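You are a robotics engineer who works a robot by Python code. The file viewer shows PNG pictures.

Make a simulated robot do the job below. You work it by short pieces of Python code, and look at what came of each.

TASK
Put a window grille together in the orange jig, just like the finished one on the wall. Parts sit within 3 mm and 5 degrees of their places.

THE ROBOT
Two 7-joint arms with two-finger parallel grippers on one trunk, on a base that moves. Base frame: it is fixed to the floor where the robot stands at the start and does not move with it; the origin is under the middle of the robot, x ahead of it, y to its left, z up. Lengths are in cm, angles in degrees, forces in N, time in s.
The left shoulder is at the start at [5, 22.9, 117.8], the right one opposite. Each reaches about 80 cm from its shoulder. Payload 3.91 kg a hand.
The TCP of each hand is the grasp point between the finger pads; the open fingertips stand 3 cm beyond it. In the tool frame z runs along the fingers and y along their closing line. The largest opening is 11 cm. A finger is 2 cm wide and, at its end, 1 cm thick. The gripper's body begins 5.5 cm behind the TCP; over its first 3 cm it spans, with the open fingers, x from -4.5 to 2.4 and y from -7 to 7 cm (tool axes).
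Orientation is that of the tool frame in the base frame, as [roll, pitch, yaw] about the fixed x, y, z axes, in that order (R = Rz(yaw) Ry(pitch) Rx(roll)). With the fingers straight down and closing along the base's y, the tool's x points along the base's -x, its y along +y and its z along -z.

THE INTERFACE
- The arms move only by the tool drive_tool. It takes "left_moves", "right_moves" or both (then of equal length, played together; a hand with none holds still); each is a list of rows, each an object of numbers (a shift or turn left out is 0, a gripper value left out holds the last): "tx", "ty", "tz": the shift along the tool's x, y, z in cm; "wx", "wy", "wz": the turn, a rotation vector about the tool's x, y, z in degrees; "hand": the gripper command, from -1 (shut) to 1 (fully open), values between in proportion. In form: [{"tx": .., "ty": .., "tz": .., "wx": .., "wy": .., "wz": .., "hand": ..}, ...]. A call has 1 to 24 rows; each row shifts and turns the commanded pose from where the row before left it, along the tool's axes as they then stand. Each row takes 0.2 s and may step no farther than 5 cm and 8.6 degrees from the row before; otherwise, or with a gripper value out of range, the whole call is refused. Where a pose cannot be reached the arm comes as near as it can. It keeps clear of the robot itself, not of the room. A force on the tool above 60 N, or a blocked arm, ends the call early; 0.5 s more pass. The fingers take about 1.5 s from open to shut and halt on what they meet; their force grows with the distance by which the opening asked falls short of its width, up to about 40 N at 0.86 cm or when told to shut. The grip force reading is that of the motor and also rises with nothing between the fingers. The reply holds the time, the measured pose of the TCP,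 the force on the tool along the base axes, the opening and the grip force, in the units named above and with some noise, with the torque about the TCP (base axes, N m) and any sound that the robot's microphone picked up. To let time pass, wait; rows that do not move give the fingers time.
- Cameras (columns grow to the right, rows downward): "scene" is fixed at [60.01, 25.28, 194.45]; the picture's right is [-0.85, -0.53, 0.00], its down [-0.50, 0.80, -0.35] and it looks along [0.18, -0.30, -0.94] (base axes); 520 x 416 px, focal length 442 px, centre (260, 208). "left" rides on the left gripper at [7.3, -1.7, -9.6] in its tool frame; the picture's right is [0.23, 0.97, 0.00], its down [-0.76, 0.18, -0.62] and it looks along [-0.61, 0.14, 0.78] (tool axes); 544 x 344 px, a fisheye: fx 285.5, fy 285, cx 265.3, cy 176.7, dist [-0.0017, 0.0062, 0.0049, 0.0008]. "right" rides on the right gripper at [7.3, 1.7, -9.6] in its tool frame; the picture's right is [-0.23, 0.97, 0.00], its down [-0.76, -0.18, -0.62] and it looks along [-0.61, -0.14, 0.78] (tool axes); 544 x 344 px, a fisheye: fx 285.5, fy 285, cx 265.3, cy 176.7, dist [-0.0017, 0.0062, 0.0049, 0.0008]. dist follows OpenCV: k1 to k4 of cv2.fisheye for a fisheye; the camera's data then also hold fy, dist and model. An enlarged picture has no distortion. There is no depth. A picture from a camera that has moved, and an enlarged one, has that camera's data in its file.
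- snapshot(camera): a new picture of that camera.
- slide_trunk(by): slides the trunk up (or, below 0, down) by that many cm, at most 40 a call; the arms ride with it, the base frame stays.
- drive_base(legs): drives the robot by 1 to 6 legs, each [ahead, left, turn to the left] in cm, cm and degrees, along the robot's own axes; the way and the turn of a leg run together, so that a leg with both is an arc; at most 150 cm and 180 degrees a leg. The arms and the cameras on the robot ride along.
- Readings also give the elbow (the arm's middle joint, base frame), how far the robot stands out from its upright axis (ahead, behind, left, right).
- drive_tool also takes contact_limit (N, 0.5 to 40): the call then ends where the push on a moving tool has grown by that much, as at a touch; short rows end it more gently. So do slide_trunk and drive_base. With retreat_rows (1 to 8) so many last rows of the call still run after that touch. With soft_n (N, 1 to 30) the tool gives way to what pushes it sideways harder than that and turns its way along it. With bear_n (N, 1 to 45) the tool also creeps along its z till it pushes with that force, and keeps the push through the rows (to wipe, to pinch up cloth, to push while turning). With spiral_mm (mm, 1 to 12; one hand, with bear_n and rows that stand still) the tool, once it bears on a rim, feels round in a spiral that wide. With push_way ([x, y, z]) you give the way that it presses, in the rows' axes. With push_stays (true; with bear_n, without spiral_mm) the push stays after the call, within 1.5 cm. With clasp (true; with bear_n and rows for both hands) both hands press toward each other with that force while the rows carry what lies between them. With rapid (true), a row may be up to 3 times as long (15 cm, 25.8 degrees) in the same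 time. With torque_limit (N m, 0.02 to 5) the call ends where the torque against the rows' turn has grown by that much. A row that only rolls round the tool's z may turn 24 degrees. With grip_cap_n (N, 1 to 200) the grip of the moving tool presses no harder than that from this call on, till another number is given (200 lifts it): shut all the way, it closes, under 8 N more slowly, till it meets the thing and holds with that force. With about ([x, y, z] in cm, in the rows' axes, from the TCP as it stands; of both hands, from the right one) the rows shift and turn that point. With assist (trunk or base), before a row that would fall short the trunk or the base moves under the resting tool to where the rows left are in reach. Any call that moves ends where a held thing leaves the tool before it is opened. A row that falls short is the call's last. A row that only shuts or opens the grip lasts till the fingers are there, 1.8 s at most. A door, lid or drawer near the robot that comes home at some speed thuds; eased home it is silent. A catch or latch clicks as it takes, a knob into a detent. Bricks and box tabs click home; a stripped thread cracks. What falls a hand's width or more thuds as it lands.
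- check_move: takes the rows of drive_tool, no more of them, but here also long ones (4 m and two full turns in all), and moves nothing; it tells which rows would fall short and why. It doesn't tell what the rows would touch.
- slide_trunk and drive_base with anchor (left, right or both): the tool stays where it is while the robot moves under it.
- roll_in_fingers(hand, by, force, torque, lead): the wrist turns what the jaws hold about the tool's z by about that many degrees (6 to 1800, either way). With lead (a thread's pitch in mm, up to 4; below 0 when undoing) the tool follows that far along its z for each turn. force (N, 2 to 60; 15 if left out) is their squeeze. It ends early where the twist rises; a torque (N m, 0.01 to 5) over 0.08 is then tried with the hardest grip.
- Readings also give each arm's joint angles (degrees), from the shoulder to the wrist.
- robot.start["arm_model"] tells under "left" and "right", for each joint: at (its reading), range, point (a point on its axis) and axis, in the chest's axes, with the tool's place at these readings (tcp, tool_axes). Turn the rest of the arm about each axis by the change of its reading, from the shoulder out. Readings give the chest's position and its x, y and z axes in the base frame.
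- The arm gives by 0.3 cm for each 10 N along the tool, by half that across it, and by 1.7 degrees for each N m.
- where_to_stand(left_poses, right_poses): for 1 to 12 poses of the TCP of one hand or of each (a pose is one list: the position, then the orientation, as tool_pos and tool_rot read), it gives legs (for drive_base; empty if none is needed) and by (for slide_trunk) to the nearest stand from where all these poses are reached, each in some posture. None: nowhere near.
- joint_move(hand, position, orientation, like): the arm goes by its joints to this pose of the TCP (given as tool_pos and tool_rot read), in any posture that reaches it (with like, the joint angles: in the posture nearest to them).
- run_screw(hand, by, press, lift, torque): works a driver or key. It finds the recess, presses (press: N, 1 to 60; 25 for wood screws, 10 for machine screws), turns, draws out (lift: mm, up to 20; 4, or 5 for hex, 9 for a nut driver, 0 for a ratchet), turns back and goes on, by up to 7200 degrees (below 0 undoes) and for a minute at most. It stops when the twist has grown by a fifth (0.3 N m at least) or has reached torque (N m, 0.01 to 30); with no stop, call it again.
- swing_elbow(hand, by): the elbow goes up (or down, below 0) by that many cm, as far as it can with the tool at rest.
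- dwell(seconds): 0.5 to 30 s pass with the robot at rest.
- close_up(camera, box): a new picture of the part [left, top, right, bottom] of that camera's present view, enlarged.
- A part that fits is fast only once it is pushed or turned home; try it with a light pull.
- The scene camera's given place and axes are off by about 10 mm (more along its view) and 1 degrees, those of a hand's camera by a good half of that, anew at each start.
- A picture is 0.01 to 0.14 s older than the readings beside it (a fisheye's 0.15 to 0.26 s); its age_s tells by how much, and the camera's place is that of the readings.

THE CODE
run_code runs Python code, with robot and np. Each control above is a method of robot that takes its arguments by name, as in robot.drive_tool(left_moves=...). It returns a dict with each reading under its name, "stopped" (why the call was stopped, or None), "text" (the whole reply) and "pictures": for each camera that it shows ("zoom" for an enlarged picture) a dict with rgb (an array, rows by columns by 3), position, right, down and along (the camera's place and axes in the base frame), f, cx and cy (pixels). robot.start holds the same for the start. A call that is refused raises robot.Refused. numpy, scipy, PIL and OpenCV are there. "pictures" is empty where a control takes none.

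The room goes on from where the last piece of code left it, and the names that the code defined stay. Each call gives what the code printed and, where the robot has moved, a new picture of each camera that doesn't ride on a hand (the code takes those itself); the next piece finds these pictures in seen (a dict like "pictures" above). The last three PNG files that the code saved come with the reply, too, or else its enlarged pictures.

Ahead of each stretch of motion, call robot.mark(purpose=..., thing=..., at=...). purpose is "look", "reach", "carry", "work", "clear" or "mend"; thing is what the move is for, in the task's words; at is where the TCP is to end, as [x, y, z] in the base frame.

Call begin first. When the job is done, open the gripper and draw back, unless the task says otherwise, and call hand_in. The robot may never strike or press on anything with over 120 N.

Request:
begin()

```text
The code runs in /workdir/runs/start0.
t: 0.0
left_tool_pos: [39.3, 13.95, 116.14]
left_tool_rot: [-180.0, 0.0, -179.9]
left_contact_force: [0.2, -0.6, 0.5]
left_moment: [0.0, 0.01, 0.01]
left_opening: 11.02
left_gripper_force: 0.0
left_joint angles: [108.9, 38.6, -80.1, 107.1, -68.8, 105.7, -107.2]
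left_elbow: [28.79, 40.46, 126.73]
right_tool_pos: [35.51, -21.79, 109.53]
right_tool_rot: [-180.0, 0.1, 180.0]
right_contact_force: [0.5, 0.4, -0.1]
right_moment: [-0.01, -0.03, -0.01]
right_opening: 11.0
right_gripper_force: 0.1
right_joint angles: [80.0, 53.2, -55.6, 123.7, -79.9, 115.2, -109.0]
right_elbow: [24.86, -46.83, 115.5]
trunk travel left (down, up): [-39.8, 10.5]
robot x, y, heading: [0.32, -0.15, 0.2]
stands out: [43.8, 29.5, 47.0, 53.6]
chest position: [-0.09, -0.01, 117.87]
chest axes: [[1.0, 0.0, 0.0], [0.0, 1.0, 0.0], [0.0, 0.0, 1.0]]
at 0 s; pictures: scene
```

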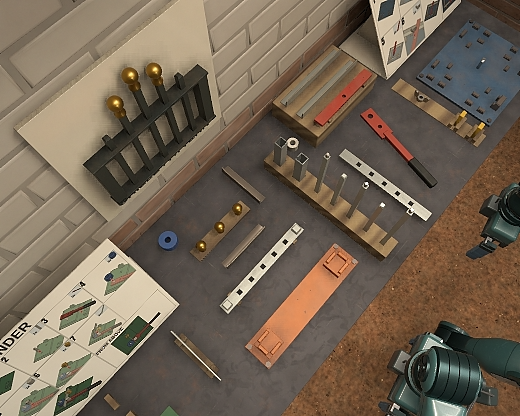

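```python
from PIL import Image
import os
print(robot.start.keys())
def save(p,name):
    Image.fromarray(np.asarray(p['rgb']).astype('uint8')).save(name)
r=robot.close_up(camera='scene',box=[60,40,240,220]); save(r['pictures']['zoom'],'a.png')
print({k:v for k,v in r['pictures']['zoom'].items() if k!='rgb'}, r['pictures']['zoom']['rgb'].shape)
r=robot.close_up(camera='scene',box=[250,120,440,272]); save(r['pictures']['zoom'],'b.png')
r=robot.close_up(camera='scene',box=[150,180,380,380]); save(r['pictures']['zoom'],'c.png')
print(r['text'])
```

```text
dict_keys(['stopped', 'text', 't', 'left_tool_pos', 'left_tool_rot', 'left_contact_force', 'left_moment', 'left_opening', 'left_gripper_force', 'left_joint angles', 'left_elbow', 'right_tool_pos', 'right_tool_rot', 'right_contact_force', 'right_moment', 'right_opening', 'right_gripper_force', 'right_joint angles', 'right_elbow', 'trunk travel left (down, up)', 'robot x, y, heading', 'stands out', 'chest position', 'chest axes', 'pictures', 'arm_model'])
{'position': array([ 60.01,  25.28, 194.45]), 'right': array([-0.849 , -0.5284,  0.    ]), 'down': array([-0.4954,  0.796 , -0.3476]), 'along': array([ 0.1837, -0.2951, -0.9376]), 'f': 1021.5, 'cx': 514.2, 'cy': 388.3, 'age_s': 0.043} (416, 520, 3)
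2.08 times; it has an f, cx and cy of its own
at 0 s; pictures: a.png, b.png, c.png
```

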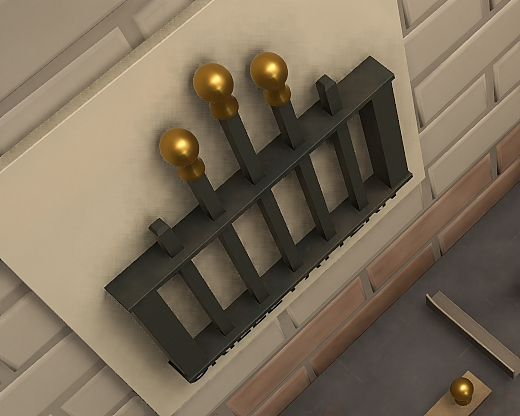

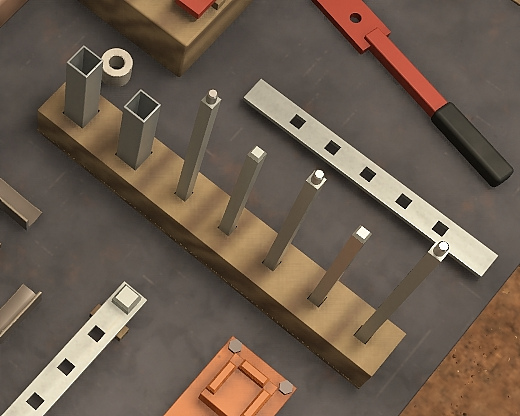

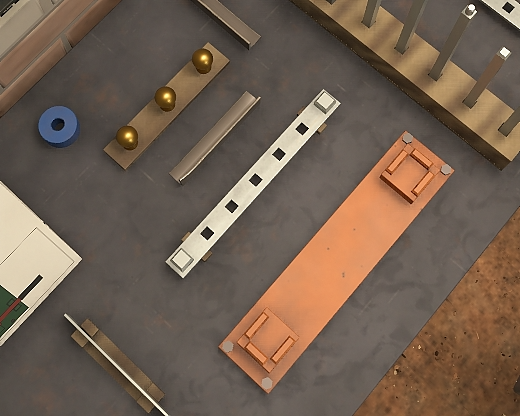

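```python
def cu(box,name,cam='scene',scale=2):
    r=robot.close_up(camera=cam,box=box); p=r['pictures']['zoom']
    im=Image.fromarray(np.asarray(p['rgb']).astype('uint8'))
    im=im.resize((im.width*scale,im.height*scale),Image.LANCZOS); im.save(name); return p
z1=cu([265,210,365,290],'a.png')
z2=cu([205,280,305,380],'b.png')
z3=cu([255,125,355,205],'c.png')
```

```text
at 0 s; pictures: a.png, b.png, c.png
```

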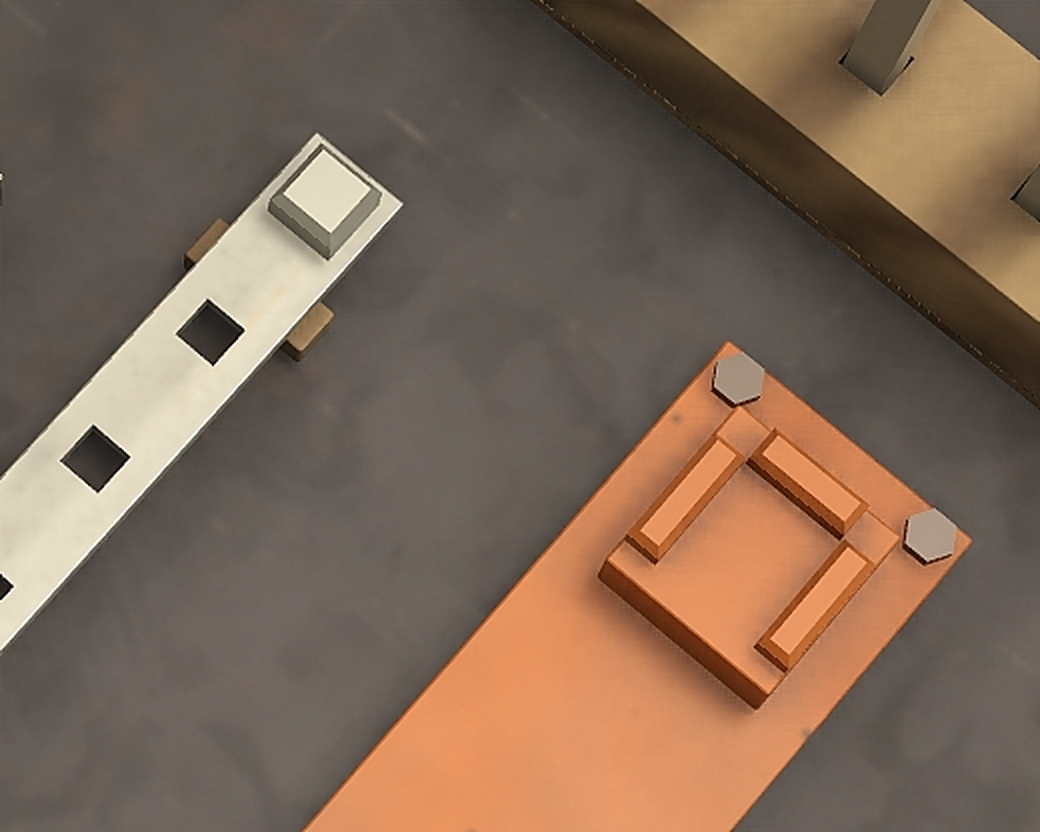

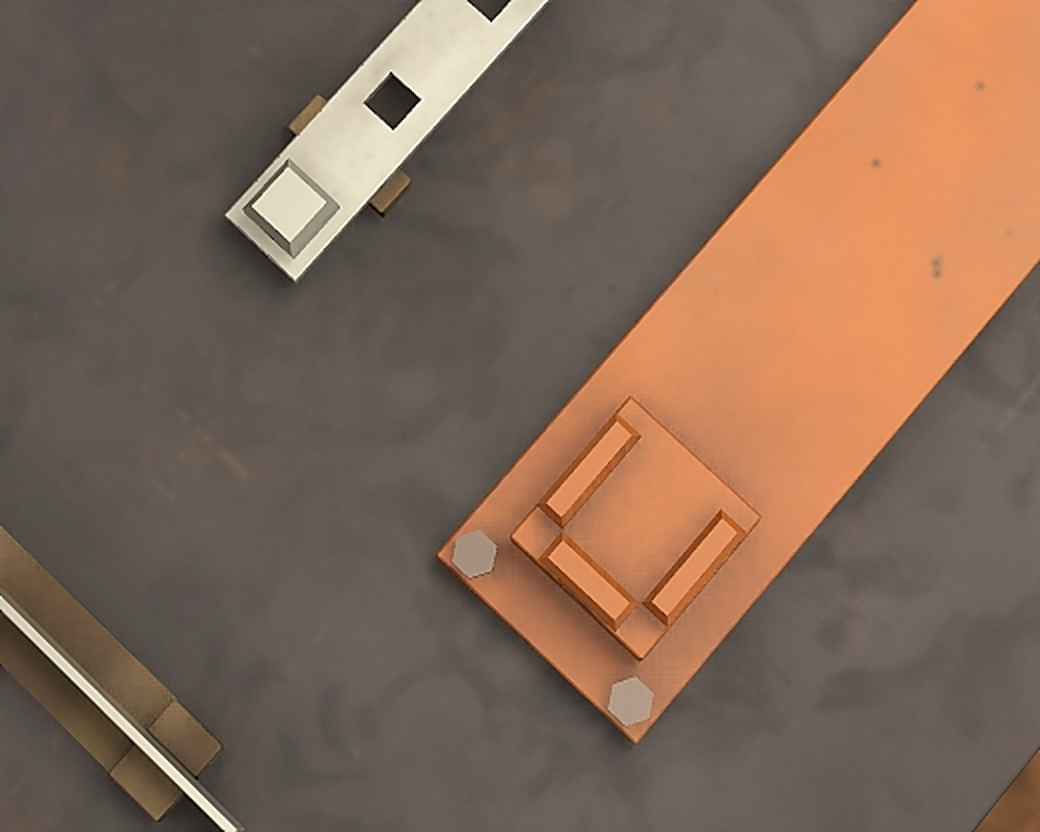

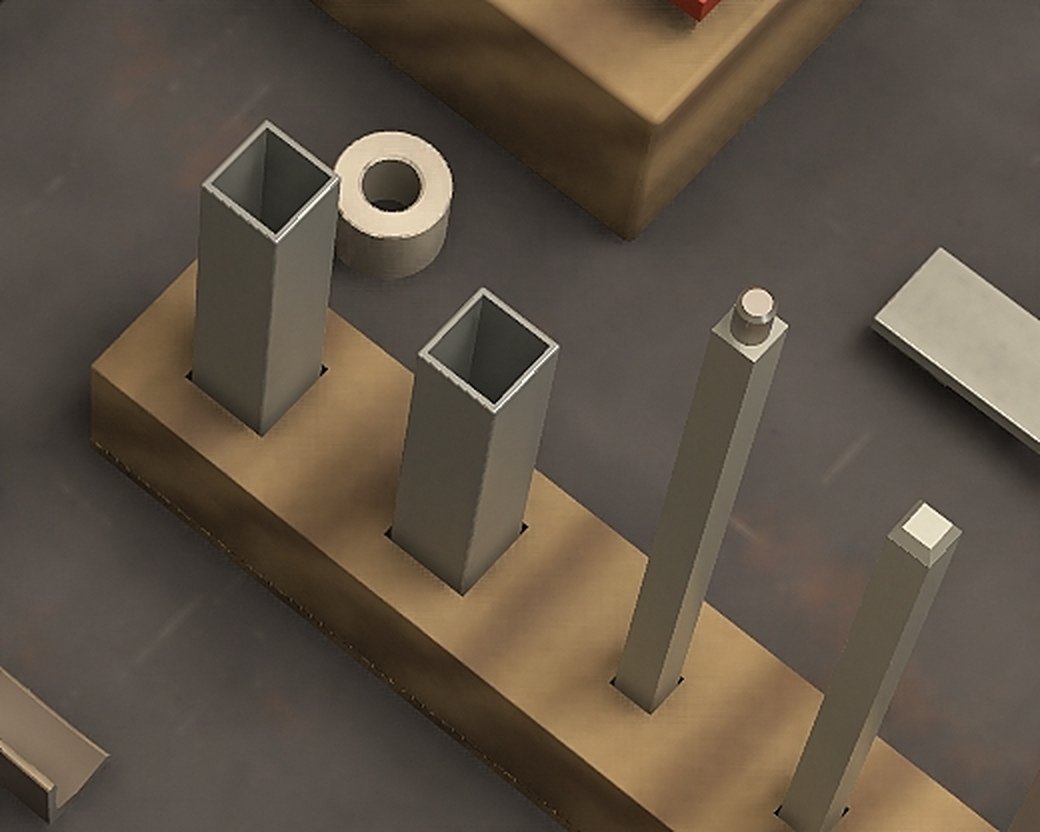

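```python
z4=cu([75,125,175,215],'a.png')
z5=cu([135,50,235,150],'b.png')
z6=cu([330,140,440,240],'c.png')
```

```text
at 0 s; pictures: a.png, b.png, c.png
```

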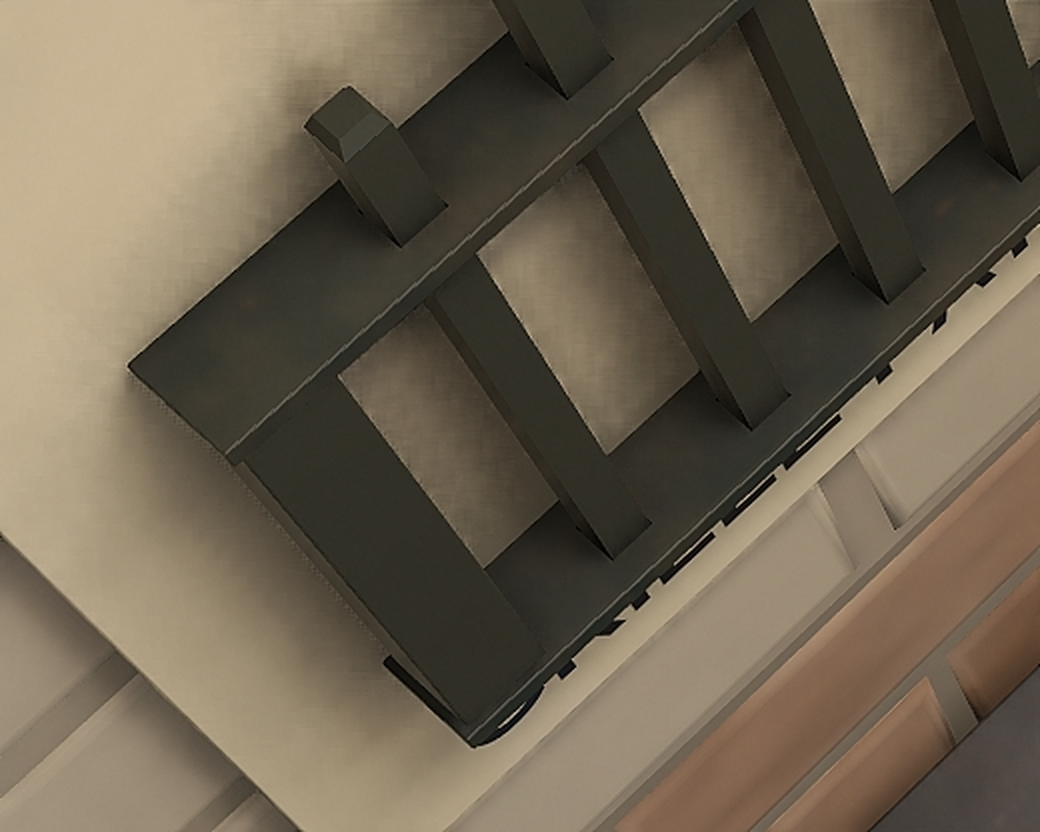

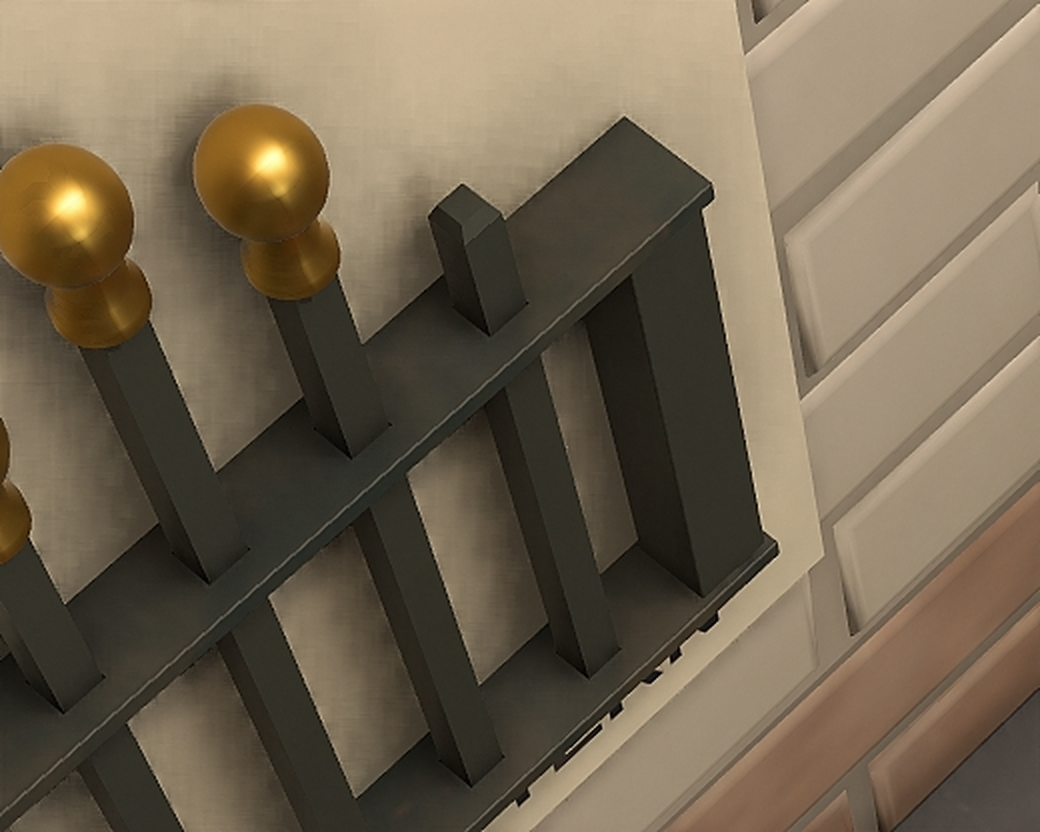

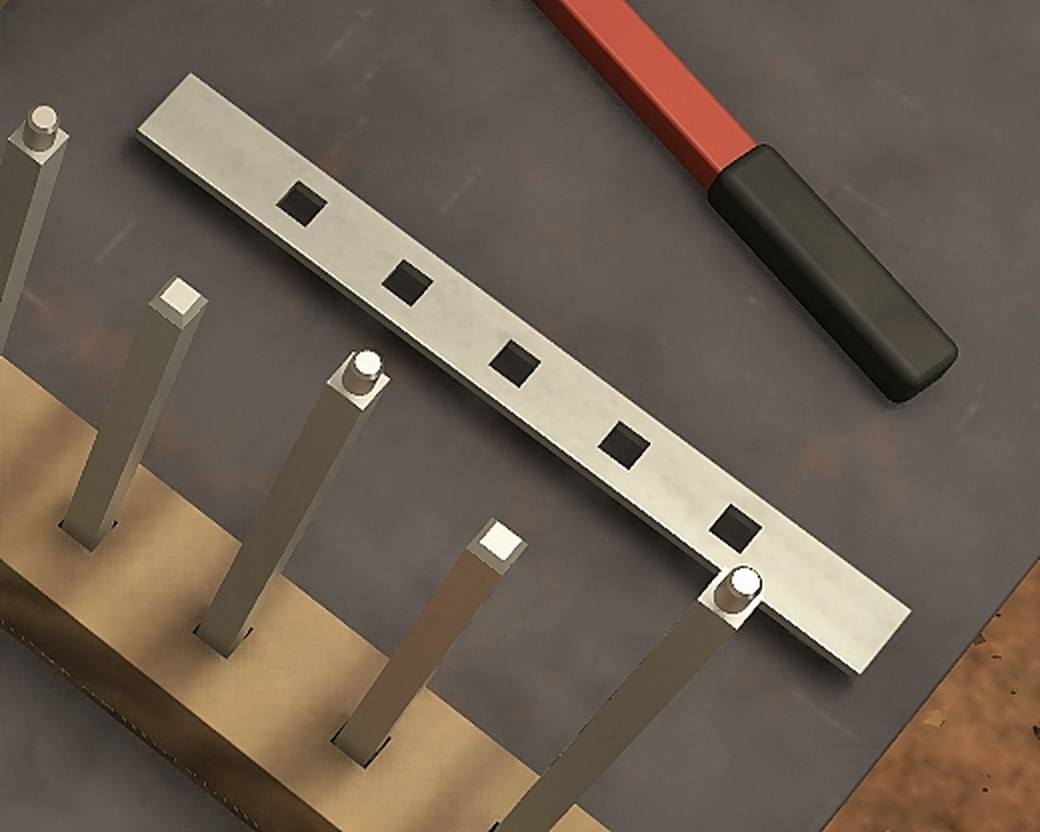

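```python
z7=cu([180,185,270,275],'a.png')
z8=cu([0,240,200,416],'b.png')
z9=cu([340,0,500,110],'c.png')
print(robot.start['arm_model'])
```

```text
{'left': {'at': [108.88, 38.65, -80.11, 107.08, -68.84, 105.71, -107.25], 'range': [[-66.0, 170.0], [-23.0, 147.0], [-147.0, 147.0], [2.0, 144.0], [-164.0, 164.0], [-115.0, 115.0], [-172.0, 172.0]], 'point': [[5.0, 16.46, 0.0], [5.0, 22.9, 0.0], [11.87, 28.71, 2.35], [28.96, 40.72, 8.56], [33.43, 32.64, 11.86], [39.27, 13.89, 17.4], [39.27, 13.89, 11.9]], 'axis': [[0.0, -1.0, 0.0], [-0.3236, 0.0, 0.9462], [-0.739, -0.6245, -0.2528], [0.4203, -0.1341, -0.8974], [-0.2862, 0.9189, -0.2714], [0.9547, 0.2975, 0.0004], [-0.0006, 0.0005, 1.0]], 'slides': [False, False, False, False, False, False, False], 'tcp': [39.28, 13.89, -1.6], 'tool_axes': [[-1.0, -0.0011, -0.0006], [-0.0011, 1.0, -0.0005], [0.0006, -0.0005, -1.0]]}, 'right': {'at': [80.02, 53.18, -55.61, 123.7, -79.89, 115.16, -109.02], 'range': [[-66.0, 170.0], [-23.0, 147.0], [-147.0, 147.0], [2.0, 144.0], [-164.0, 164.0], [-115.0, 115.0], [-172.0, 172.0]], 'point': [[5.0, -16.46, 0.0], [5.0, -22.9, 0.0], [10.49, -30.34, -0.97], [24.79, -46.73, -2.34], [29.44, -39.3, 2.06], [35.46, -21.84, 10.74], [35.46, -21.84, 5.24]], 'axis': [[0.0, -1.0, 0.0], [-0.1733, 0.0, -0.9849], [0.5903, -0.8005, -0.1038], [-0.3024, -0.3385, 0.891], [0.2951, 0.8556, 0.4252], [-0.9454, 0.326, 0.0001], [-0.0001, 0.0, -1.0]], 'slides': [False, False, False, False, False, False, False], 'tcp': [35.46, -21.84, -8.26], 'tool_axes': [[-1.0, 0.0001, 0.0001], [0.0001, 1.0, 0.0], [-0.0001, 0.0, -1.0]]}}
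at 0 s; pictures: a.png, b.png, c.png
```

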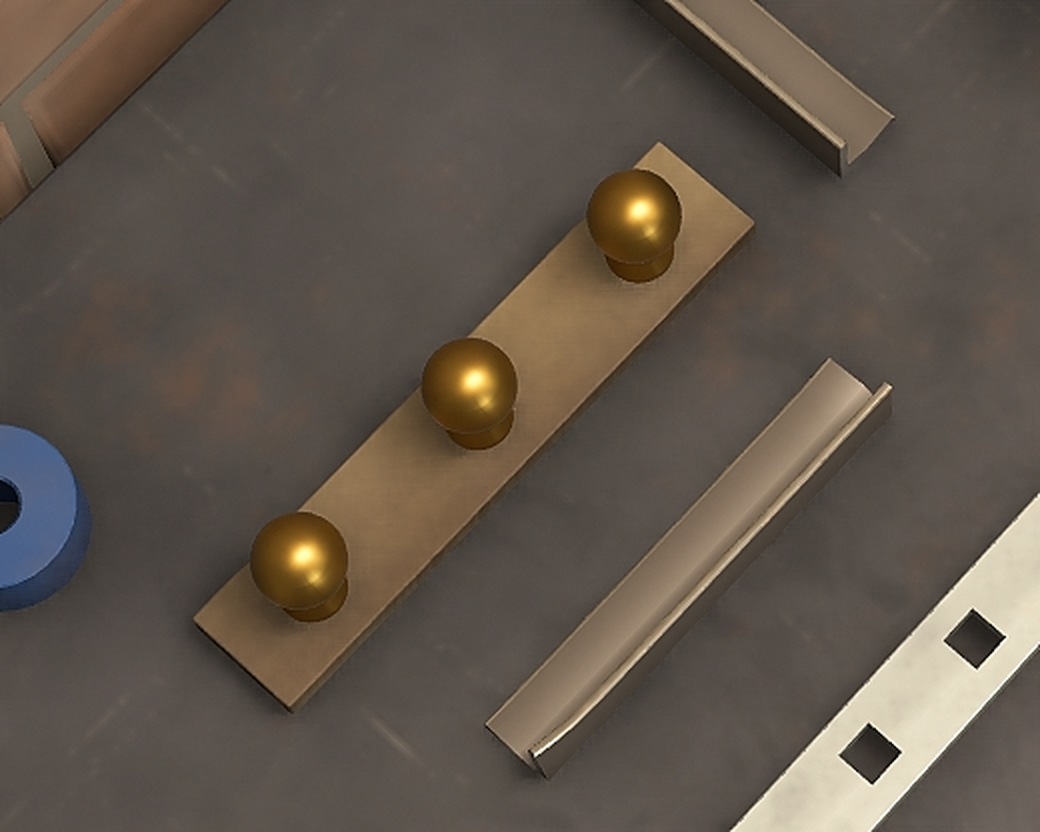

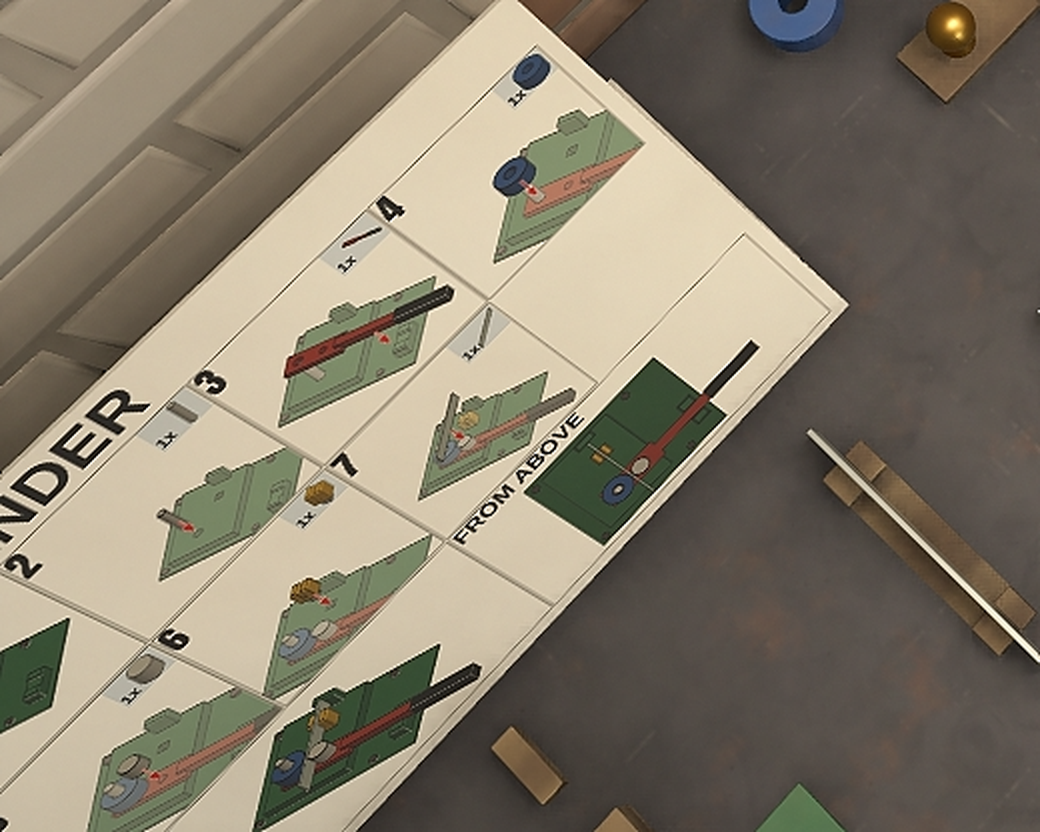

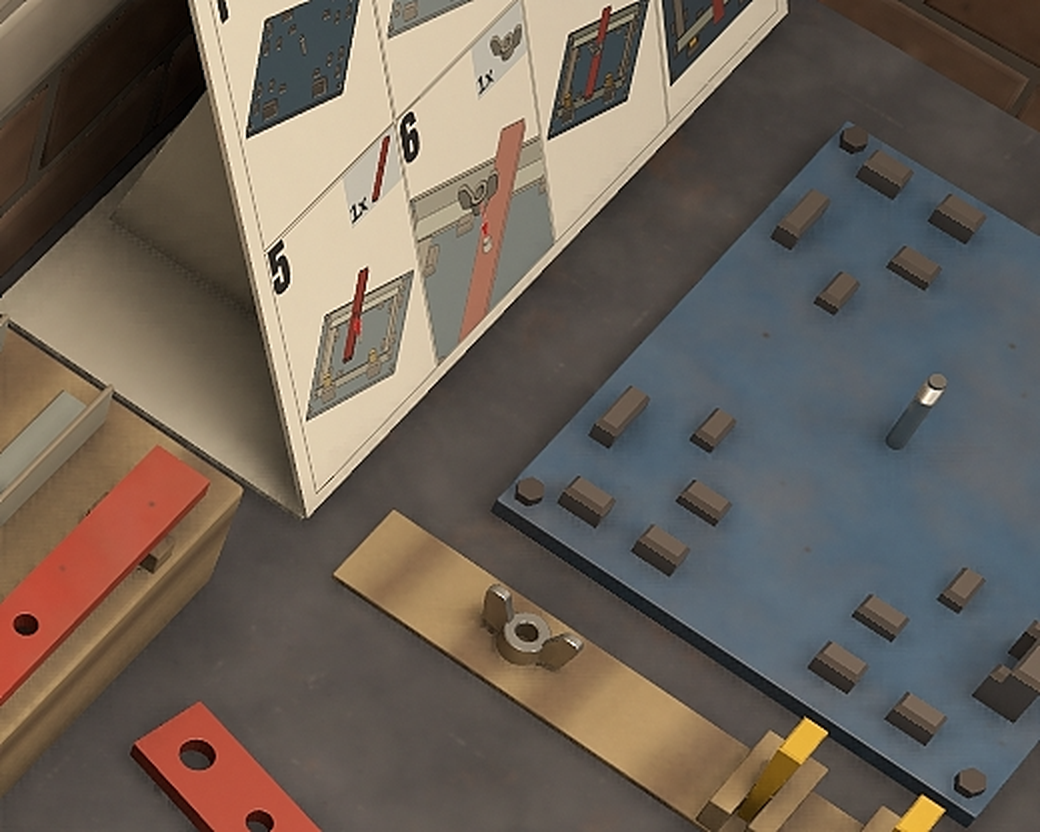

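```python
def snap(cam,name=None,scale=2):
    r=robot.snapshot(camera=cam); p=r['pictures'][cam]
    if name:
        im=Image.fromarray(np.asarray(p['rgb']).astype('uint8'))
        im=im.resize((im.width*scale,im.height*scale),Image.LANCZOS); im.save(name)
    return p
L0=snap('left','a.png'); R0=snap('right','b.png'); S0=snap('scene','c.png')
print({k:v for k,v in L0.items() if k!='rgb'})
print({k:v for k,v in R0.items() if k!='rgb'})
```

```text
{'position': array([ 31.9 ,  12.34, 125.68]), 'right': array([-2.266e-01,  9.740e-01,  4.000e-04]), 'down': array([0.7611, 0.1768, 0.6241]), 'along': array([ 0.6078,  0.1417, -0.7814]), 'f': 285.5, 'cx': 265.3, 'cy': 176.7, 'fy': 285.0, 'dist': array([-0.0017,  0.0062,  0.0049,  0.0008]), 'model': 'fisheye', 'age_s': 0.167}
{'position': array([ 28.13, -20.27, 119.26]), 'right': array([ 2.259e-01,  9.741e-01, -3.000e-04]), 'down': array([ 0.7616, -0.1765,  0.6236]), 'along': array([ 0.6073, -0.141 , -0.7818]), 'f': 285.5, 'cx': 265.3, 'cy': 176.7, 'fy': 285.0, 'dist': array([-0.0017,  0.0062,  0.0049,  0.0008]), 'model': 'fisheye', 'age_s': 0.227}
at 0 s; pictures: a.png, b.png, c.png
```

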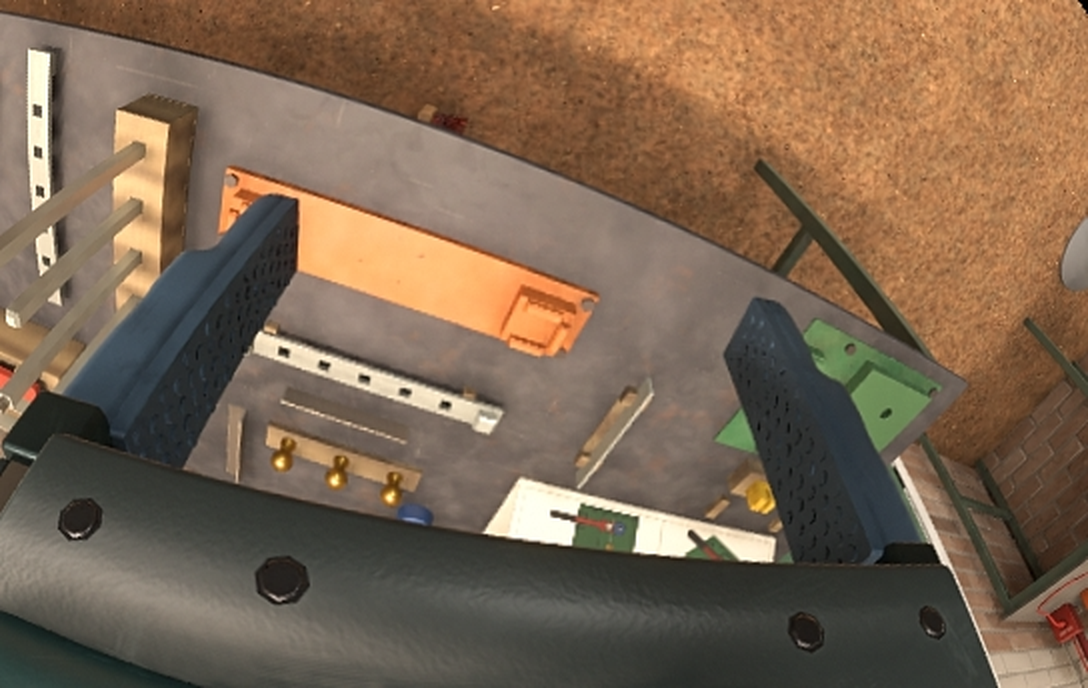

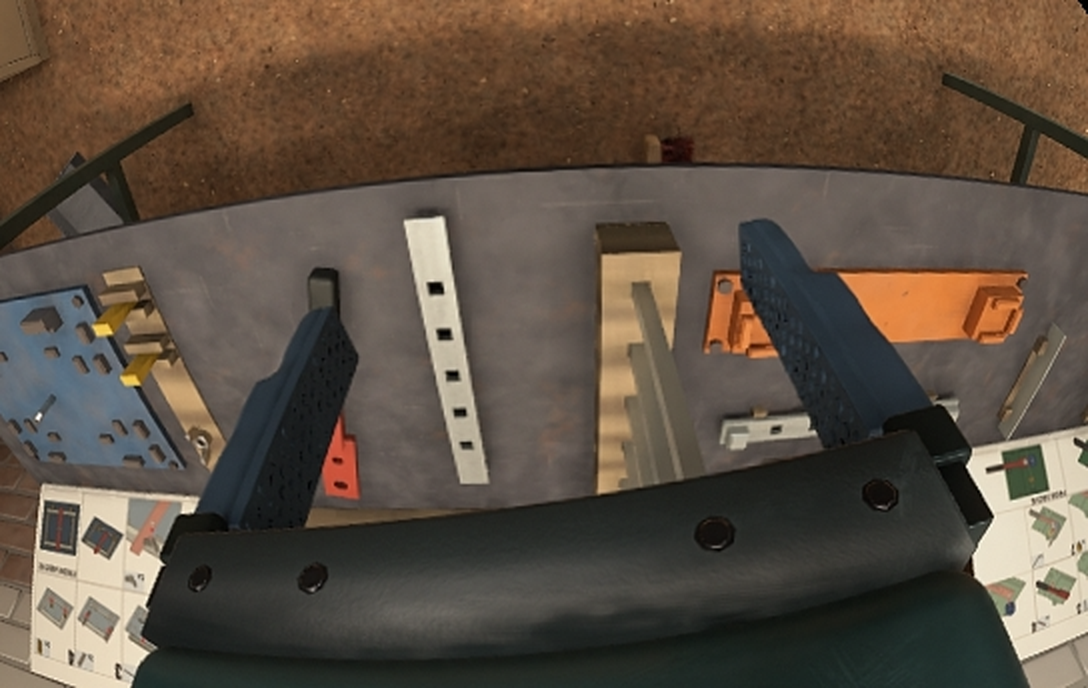

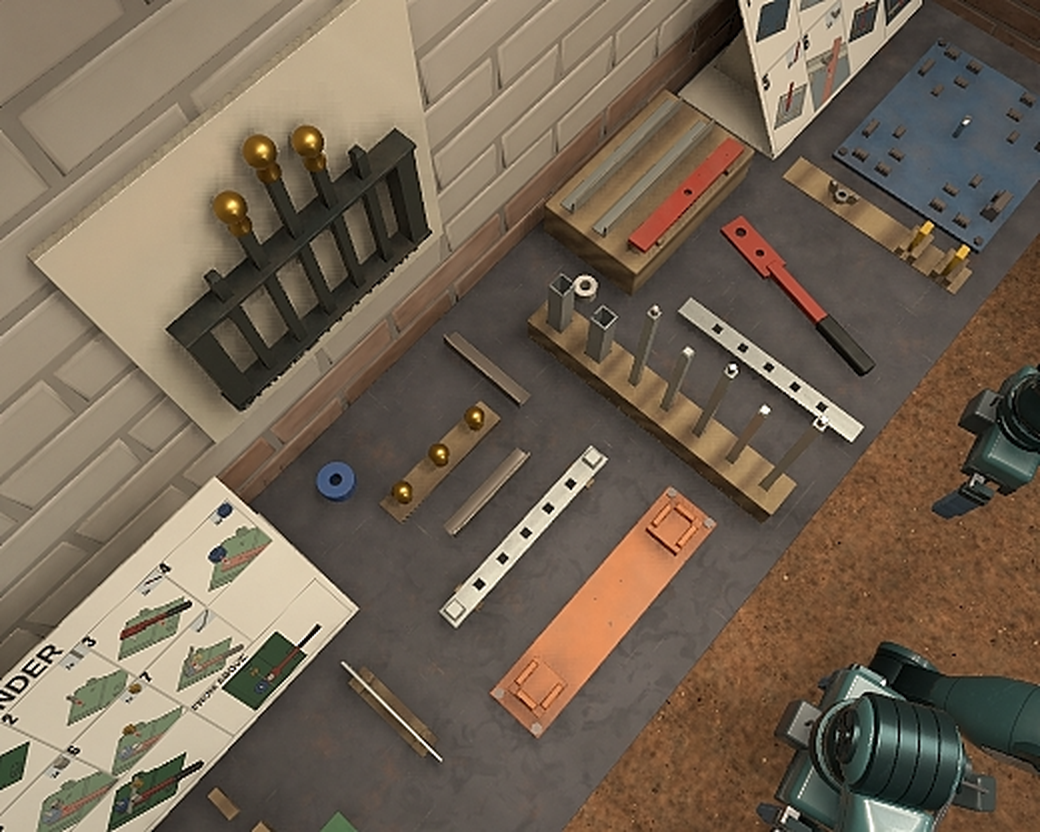

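```python
import cv2
from scipy.spatial.transform import Rotation as Rot
from scipy.optimize import least_squares
def camR(p): return np.array([p['right'],p['down'],p['along']],float).T
def ray(p,u,v):
    if p.get('model')=='fisheye':
        K=np.array([[p['f'],0,p['cx']],[0,p['fy'],p['cy']],[0,0,1]])
        x,y=cv2.fisheye.undistortPoints(np.array([[[u,v]]],float),K,np.array(p['dist'],float))[0,0]
    else:
        x=(u-p['cx'])/p['f']; y=(v-p['cy'])/p.get('fy',p['f'])
    d=camR(p)@np.array([x,y,1]); return np.array(p['position'],float),d/np.linalg.norm(d)
def proj(p,X):
    X=np.atleast_2d(X).astype(float); c=(X-p['position'])@camR(p)
    if p.get('model')=='fisheye':
        r=np.hypot(c[:,0],c[:,1]); th=np.arctan2(r,c[:,2]); k=p['dist']
        td=th*(1+k[0]*th**2+k[1]*th**4+k[2]*th**6+k[3]*th**8)
        return np.stack([p['cx']+p['f']*td*c[:,0]/r,p['cy']+p['fy']*td*c[:,1]/r],1)
    return np.stack([p['cx']+p['f']*c[:,0]/c[:,2],p['cy']+p.get('fy',p['f'])*c[:,1]/c[:,2]],1)
def onz(p,u,v,z):
    o,d=ray(p,u,v); return o+d*(z-o[2])/d[2]
def tri(obs):
    A=np.zeros((3,3));b=np.zeros(3);rs=[]
    for p,u,v in obs:
        o,d=ray(p,u,v);M=np.eye(3)-np.outer(d,d);A+=M;b+=M@o;rs.append((o,M))
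    X=np.linalg.solve(A,b); return X,[round(float(np.linalg.norm(M@(X-o))),2) for o,M in rs]
np.set_printoptions(precision=2,suppress=True)
l1=cu([220,120,340,230],'a.png','left')
r1=cu([330,100,530,235],'b.png','right')
r2=cu([170,90,370,255],'c.png','right')
for p in (l1,r1,r2): print({k:v for k,v in p.items() if k!='rgb'},p['rgb'].shape)
```

```text
{'position': array([ 31.9 ,  12.34, 125.68]), 'right': array([-0.23,  0.97,  0.  ]), 'down': array([0.76, 0.18, 0.62]), 'along': array([ 0.61,  0.14, -0.78]), 'f': 1253.9, 'cx': 203.2, 'cy': 279.7, 'age_s': 0.167} (544, 544, 3)
{'position': array([ 28.13, -20.27, 119.26]), 'right': array([ 0.23,  0.97, -0.  ]), 'down': array([ 0.76, -0.18,  0.62]), 'along': array([ 0.61, -0.14, -0.78]), 'f': 479.4, 'cx': -110.8, 'cy': 295.7, 'age_s': 0.227} (544, 544, 3)
{'position': array([ 28.13, -20.27, 119.26]), 'right': array([ 0.23,  0.97, -0.  ]), 'down': array([ 0.76, -0.18,  0.62]), 'along': array([ 0.61, -0.14, -0.78]), 'f': 719.6, 'cx': 257.8, 'cy': 284.0, 'age_s': 0.227} (544, 544, 3)
at 0 s; pictures: a.png, b.png, c.png
```

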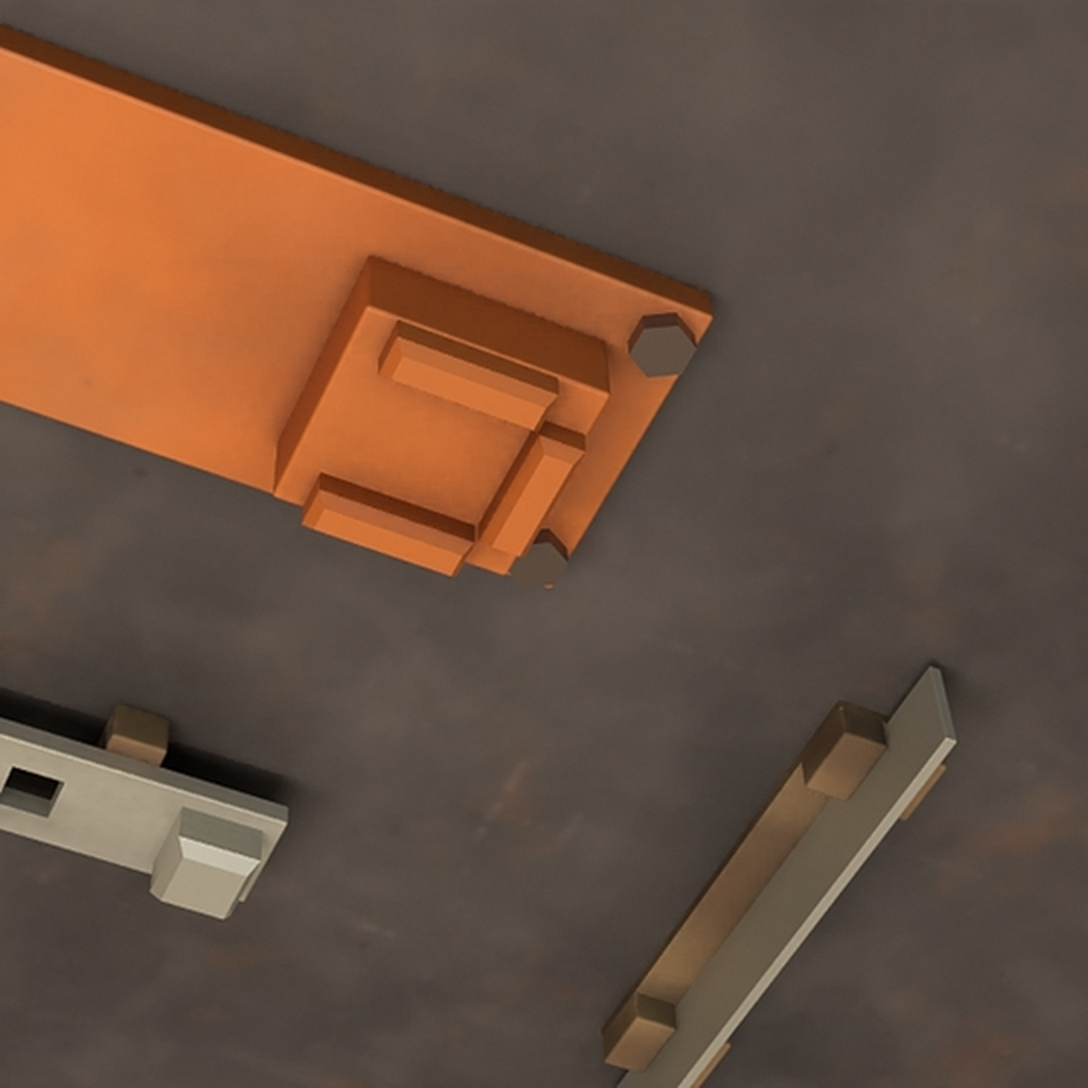

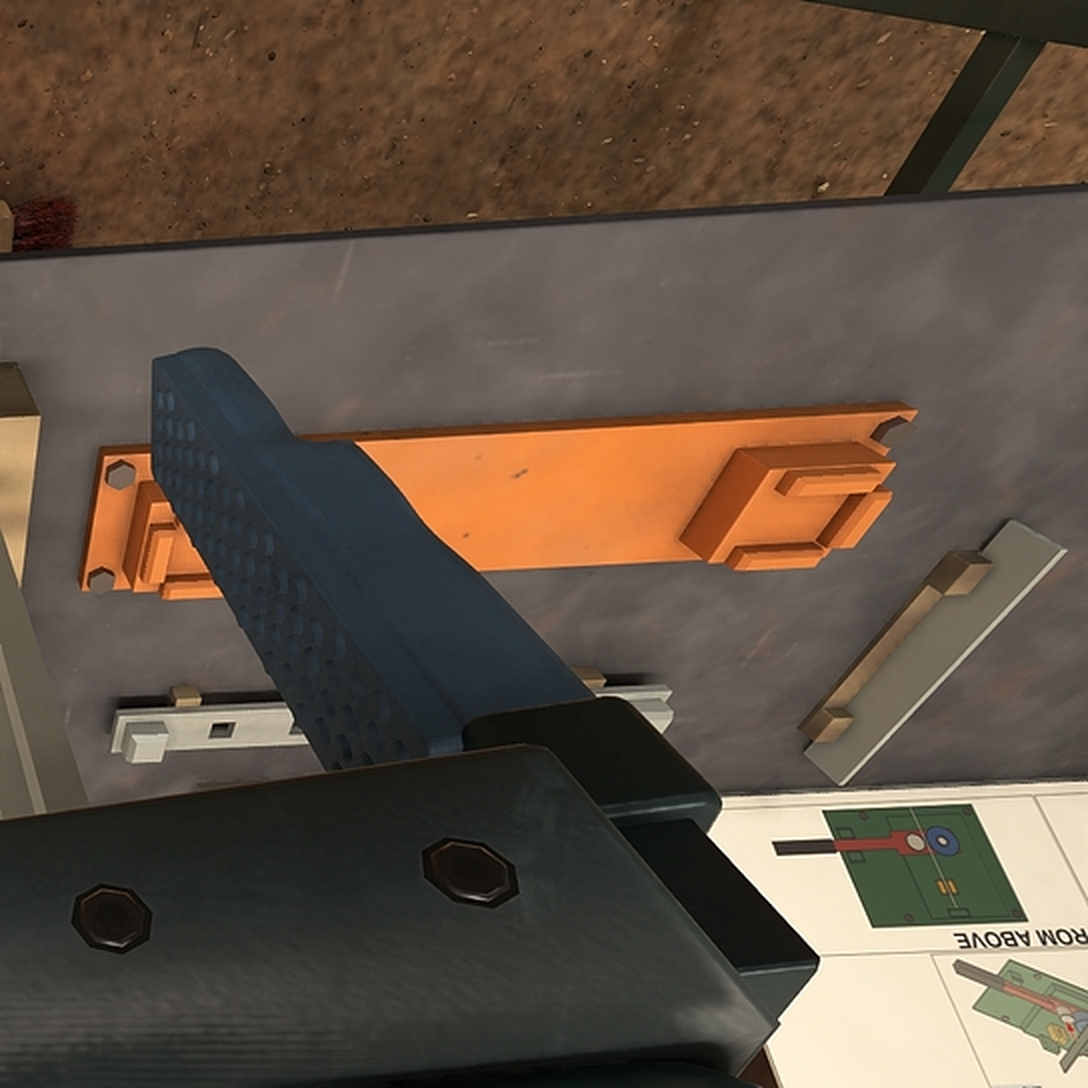

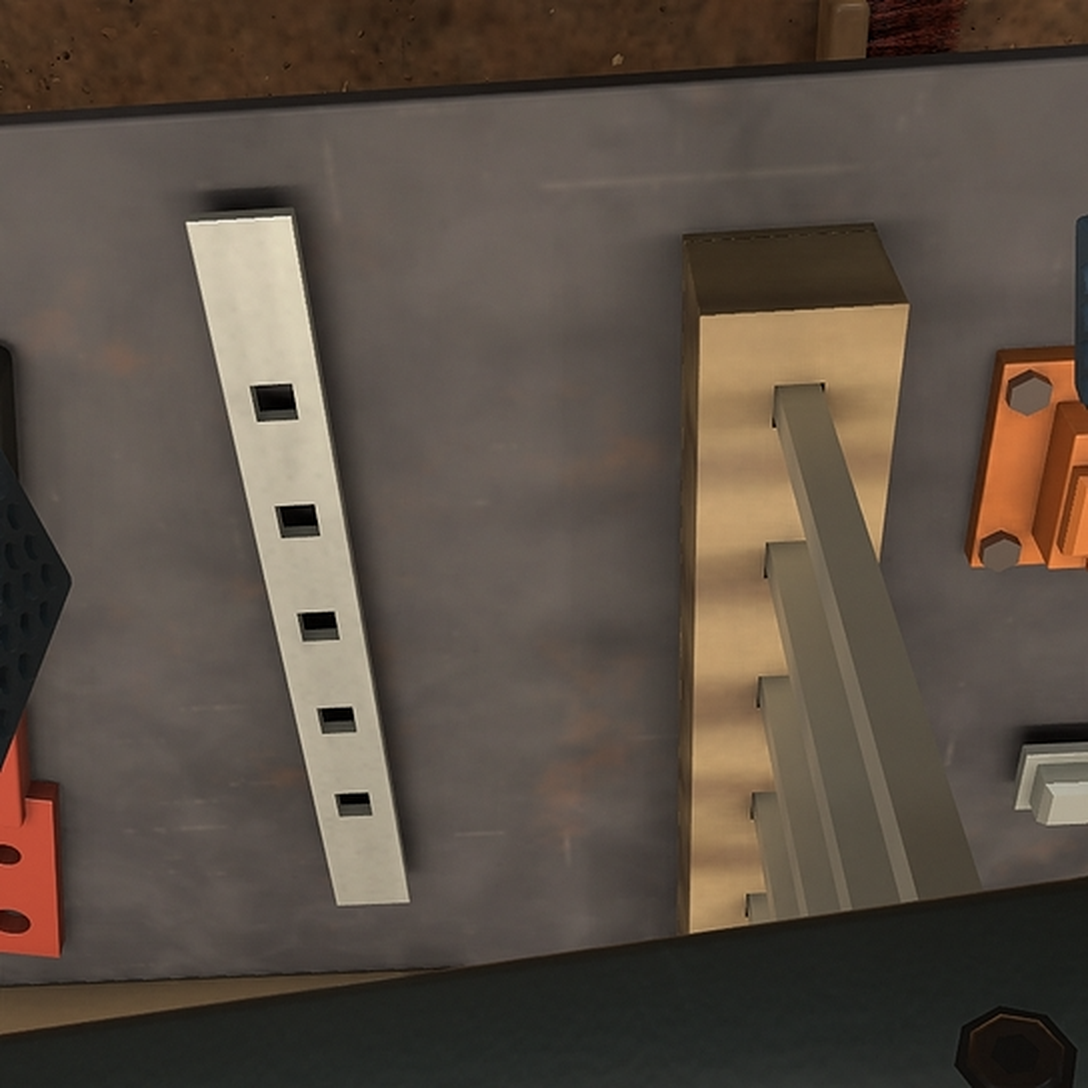

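```python
l2=cu([0,10,150,160],'a.png','left')
l3=cu([110,150,260,270],'b.png','left')
z10=cu([340,195,430,275],'c.png')
```

```text
at 0 s; pictures: a.png, b.png, c.png
```

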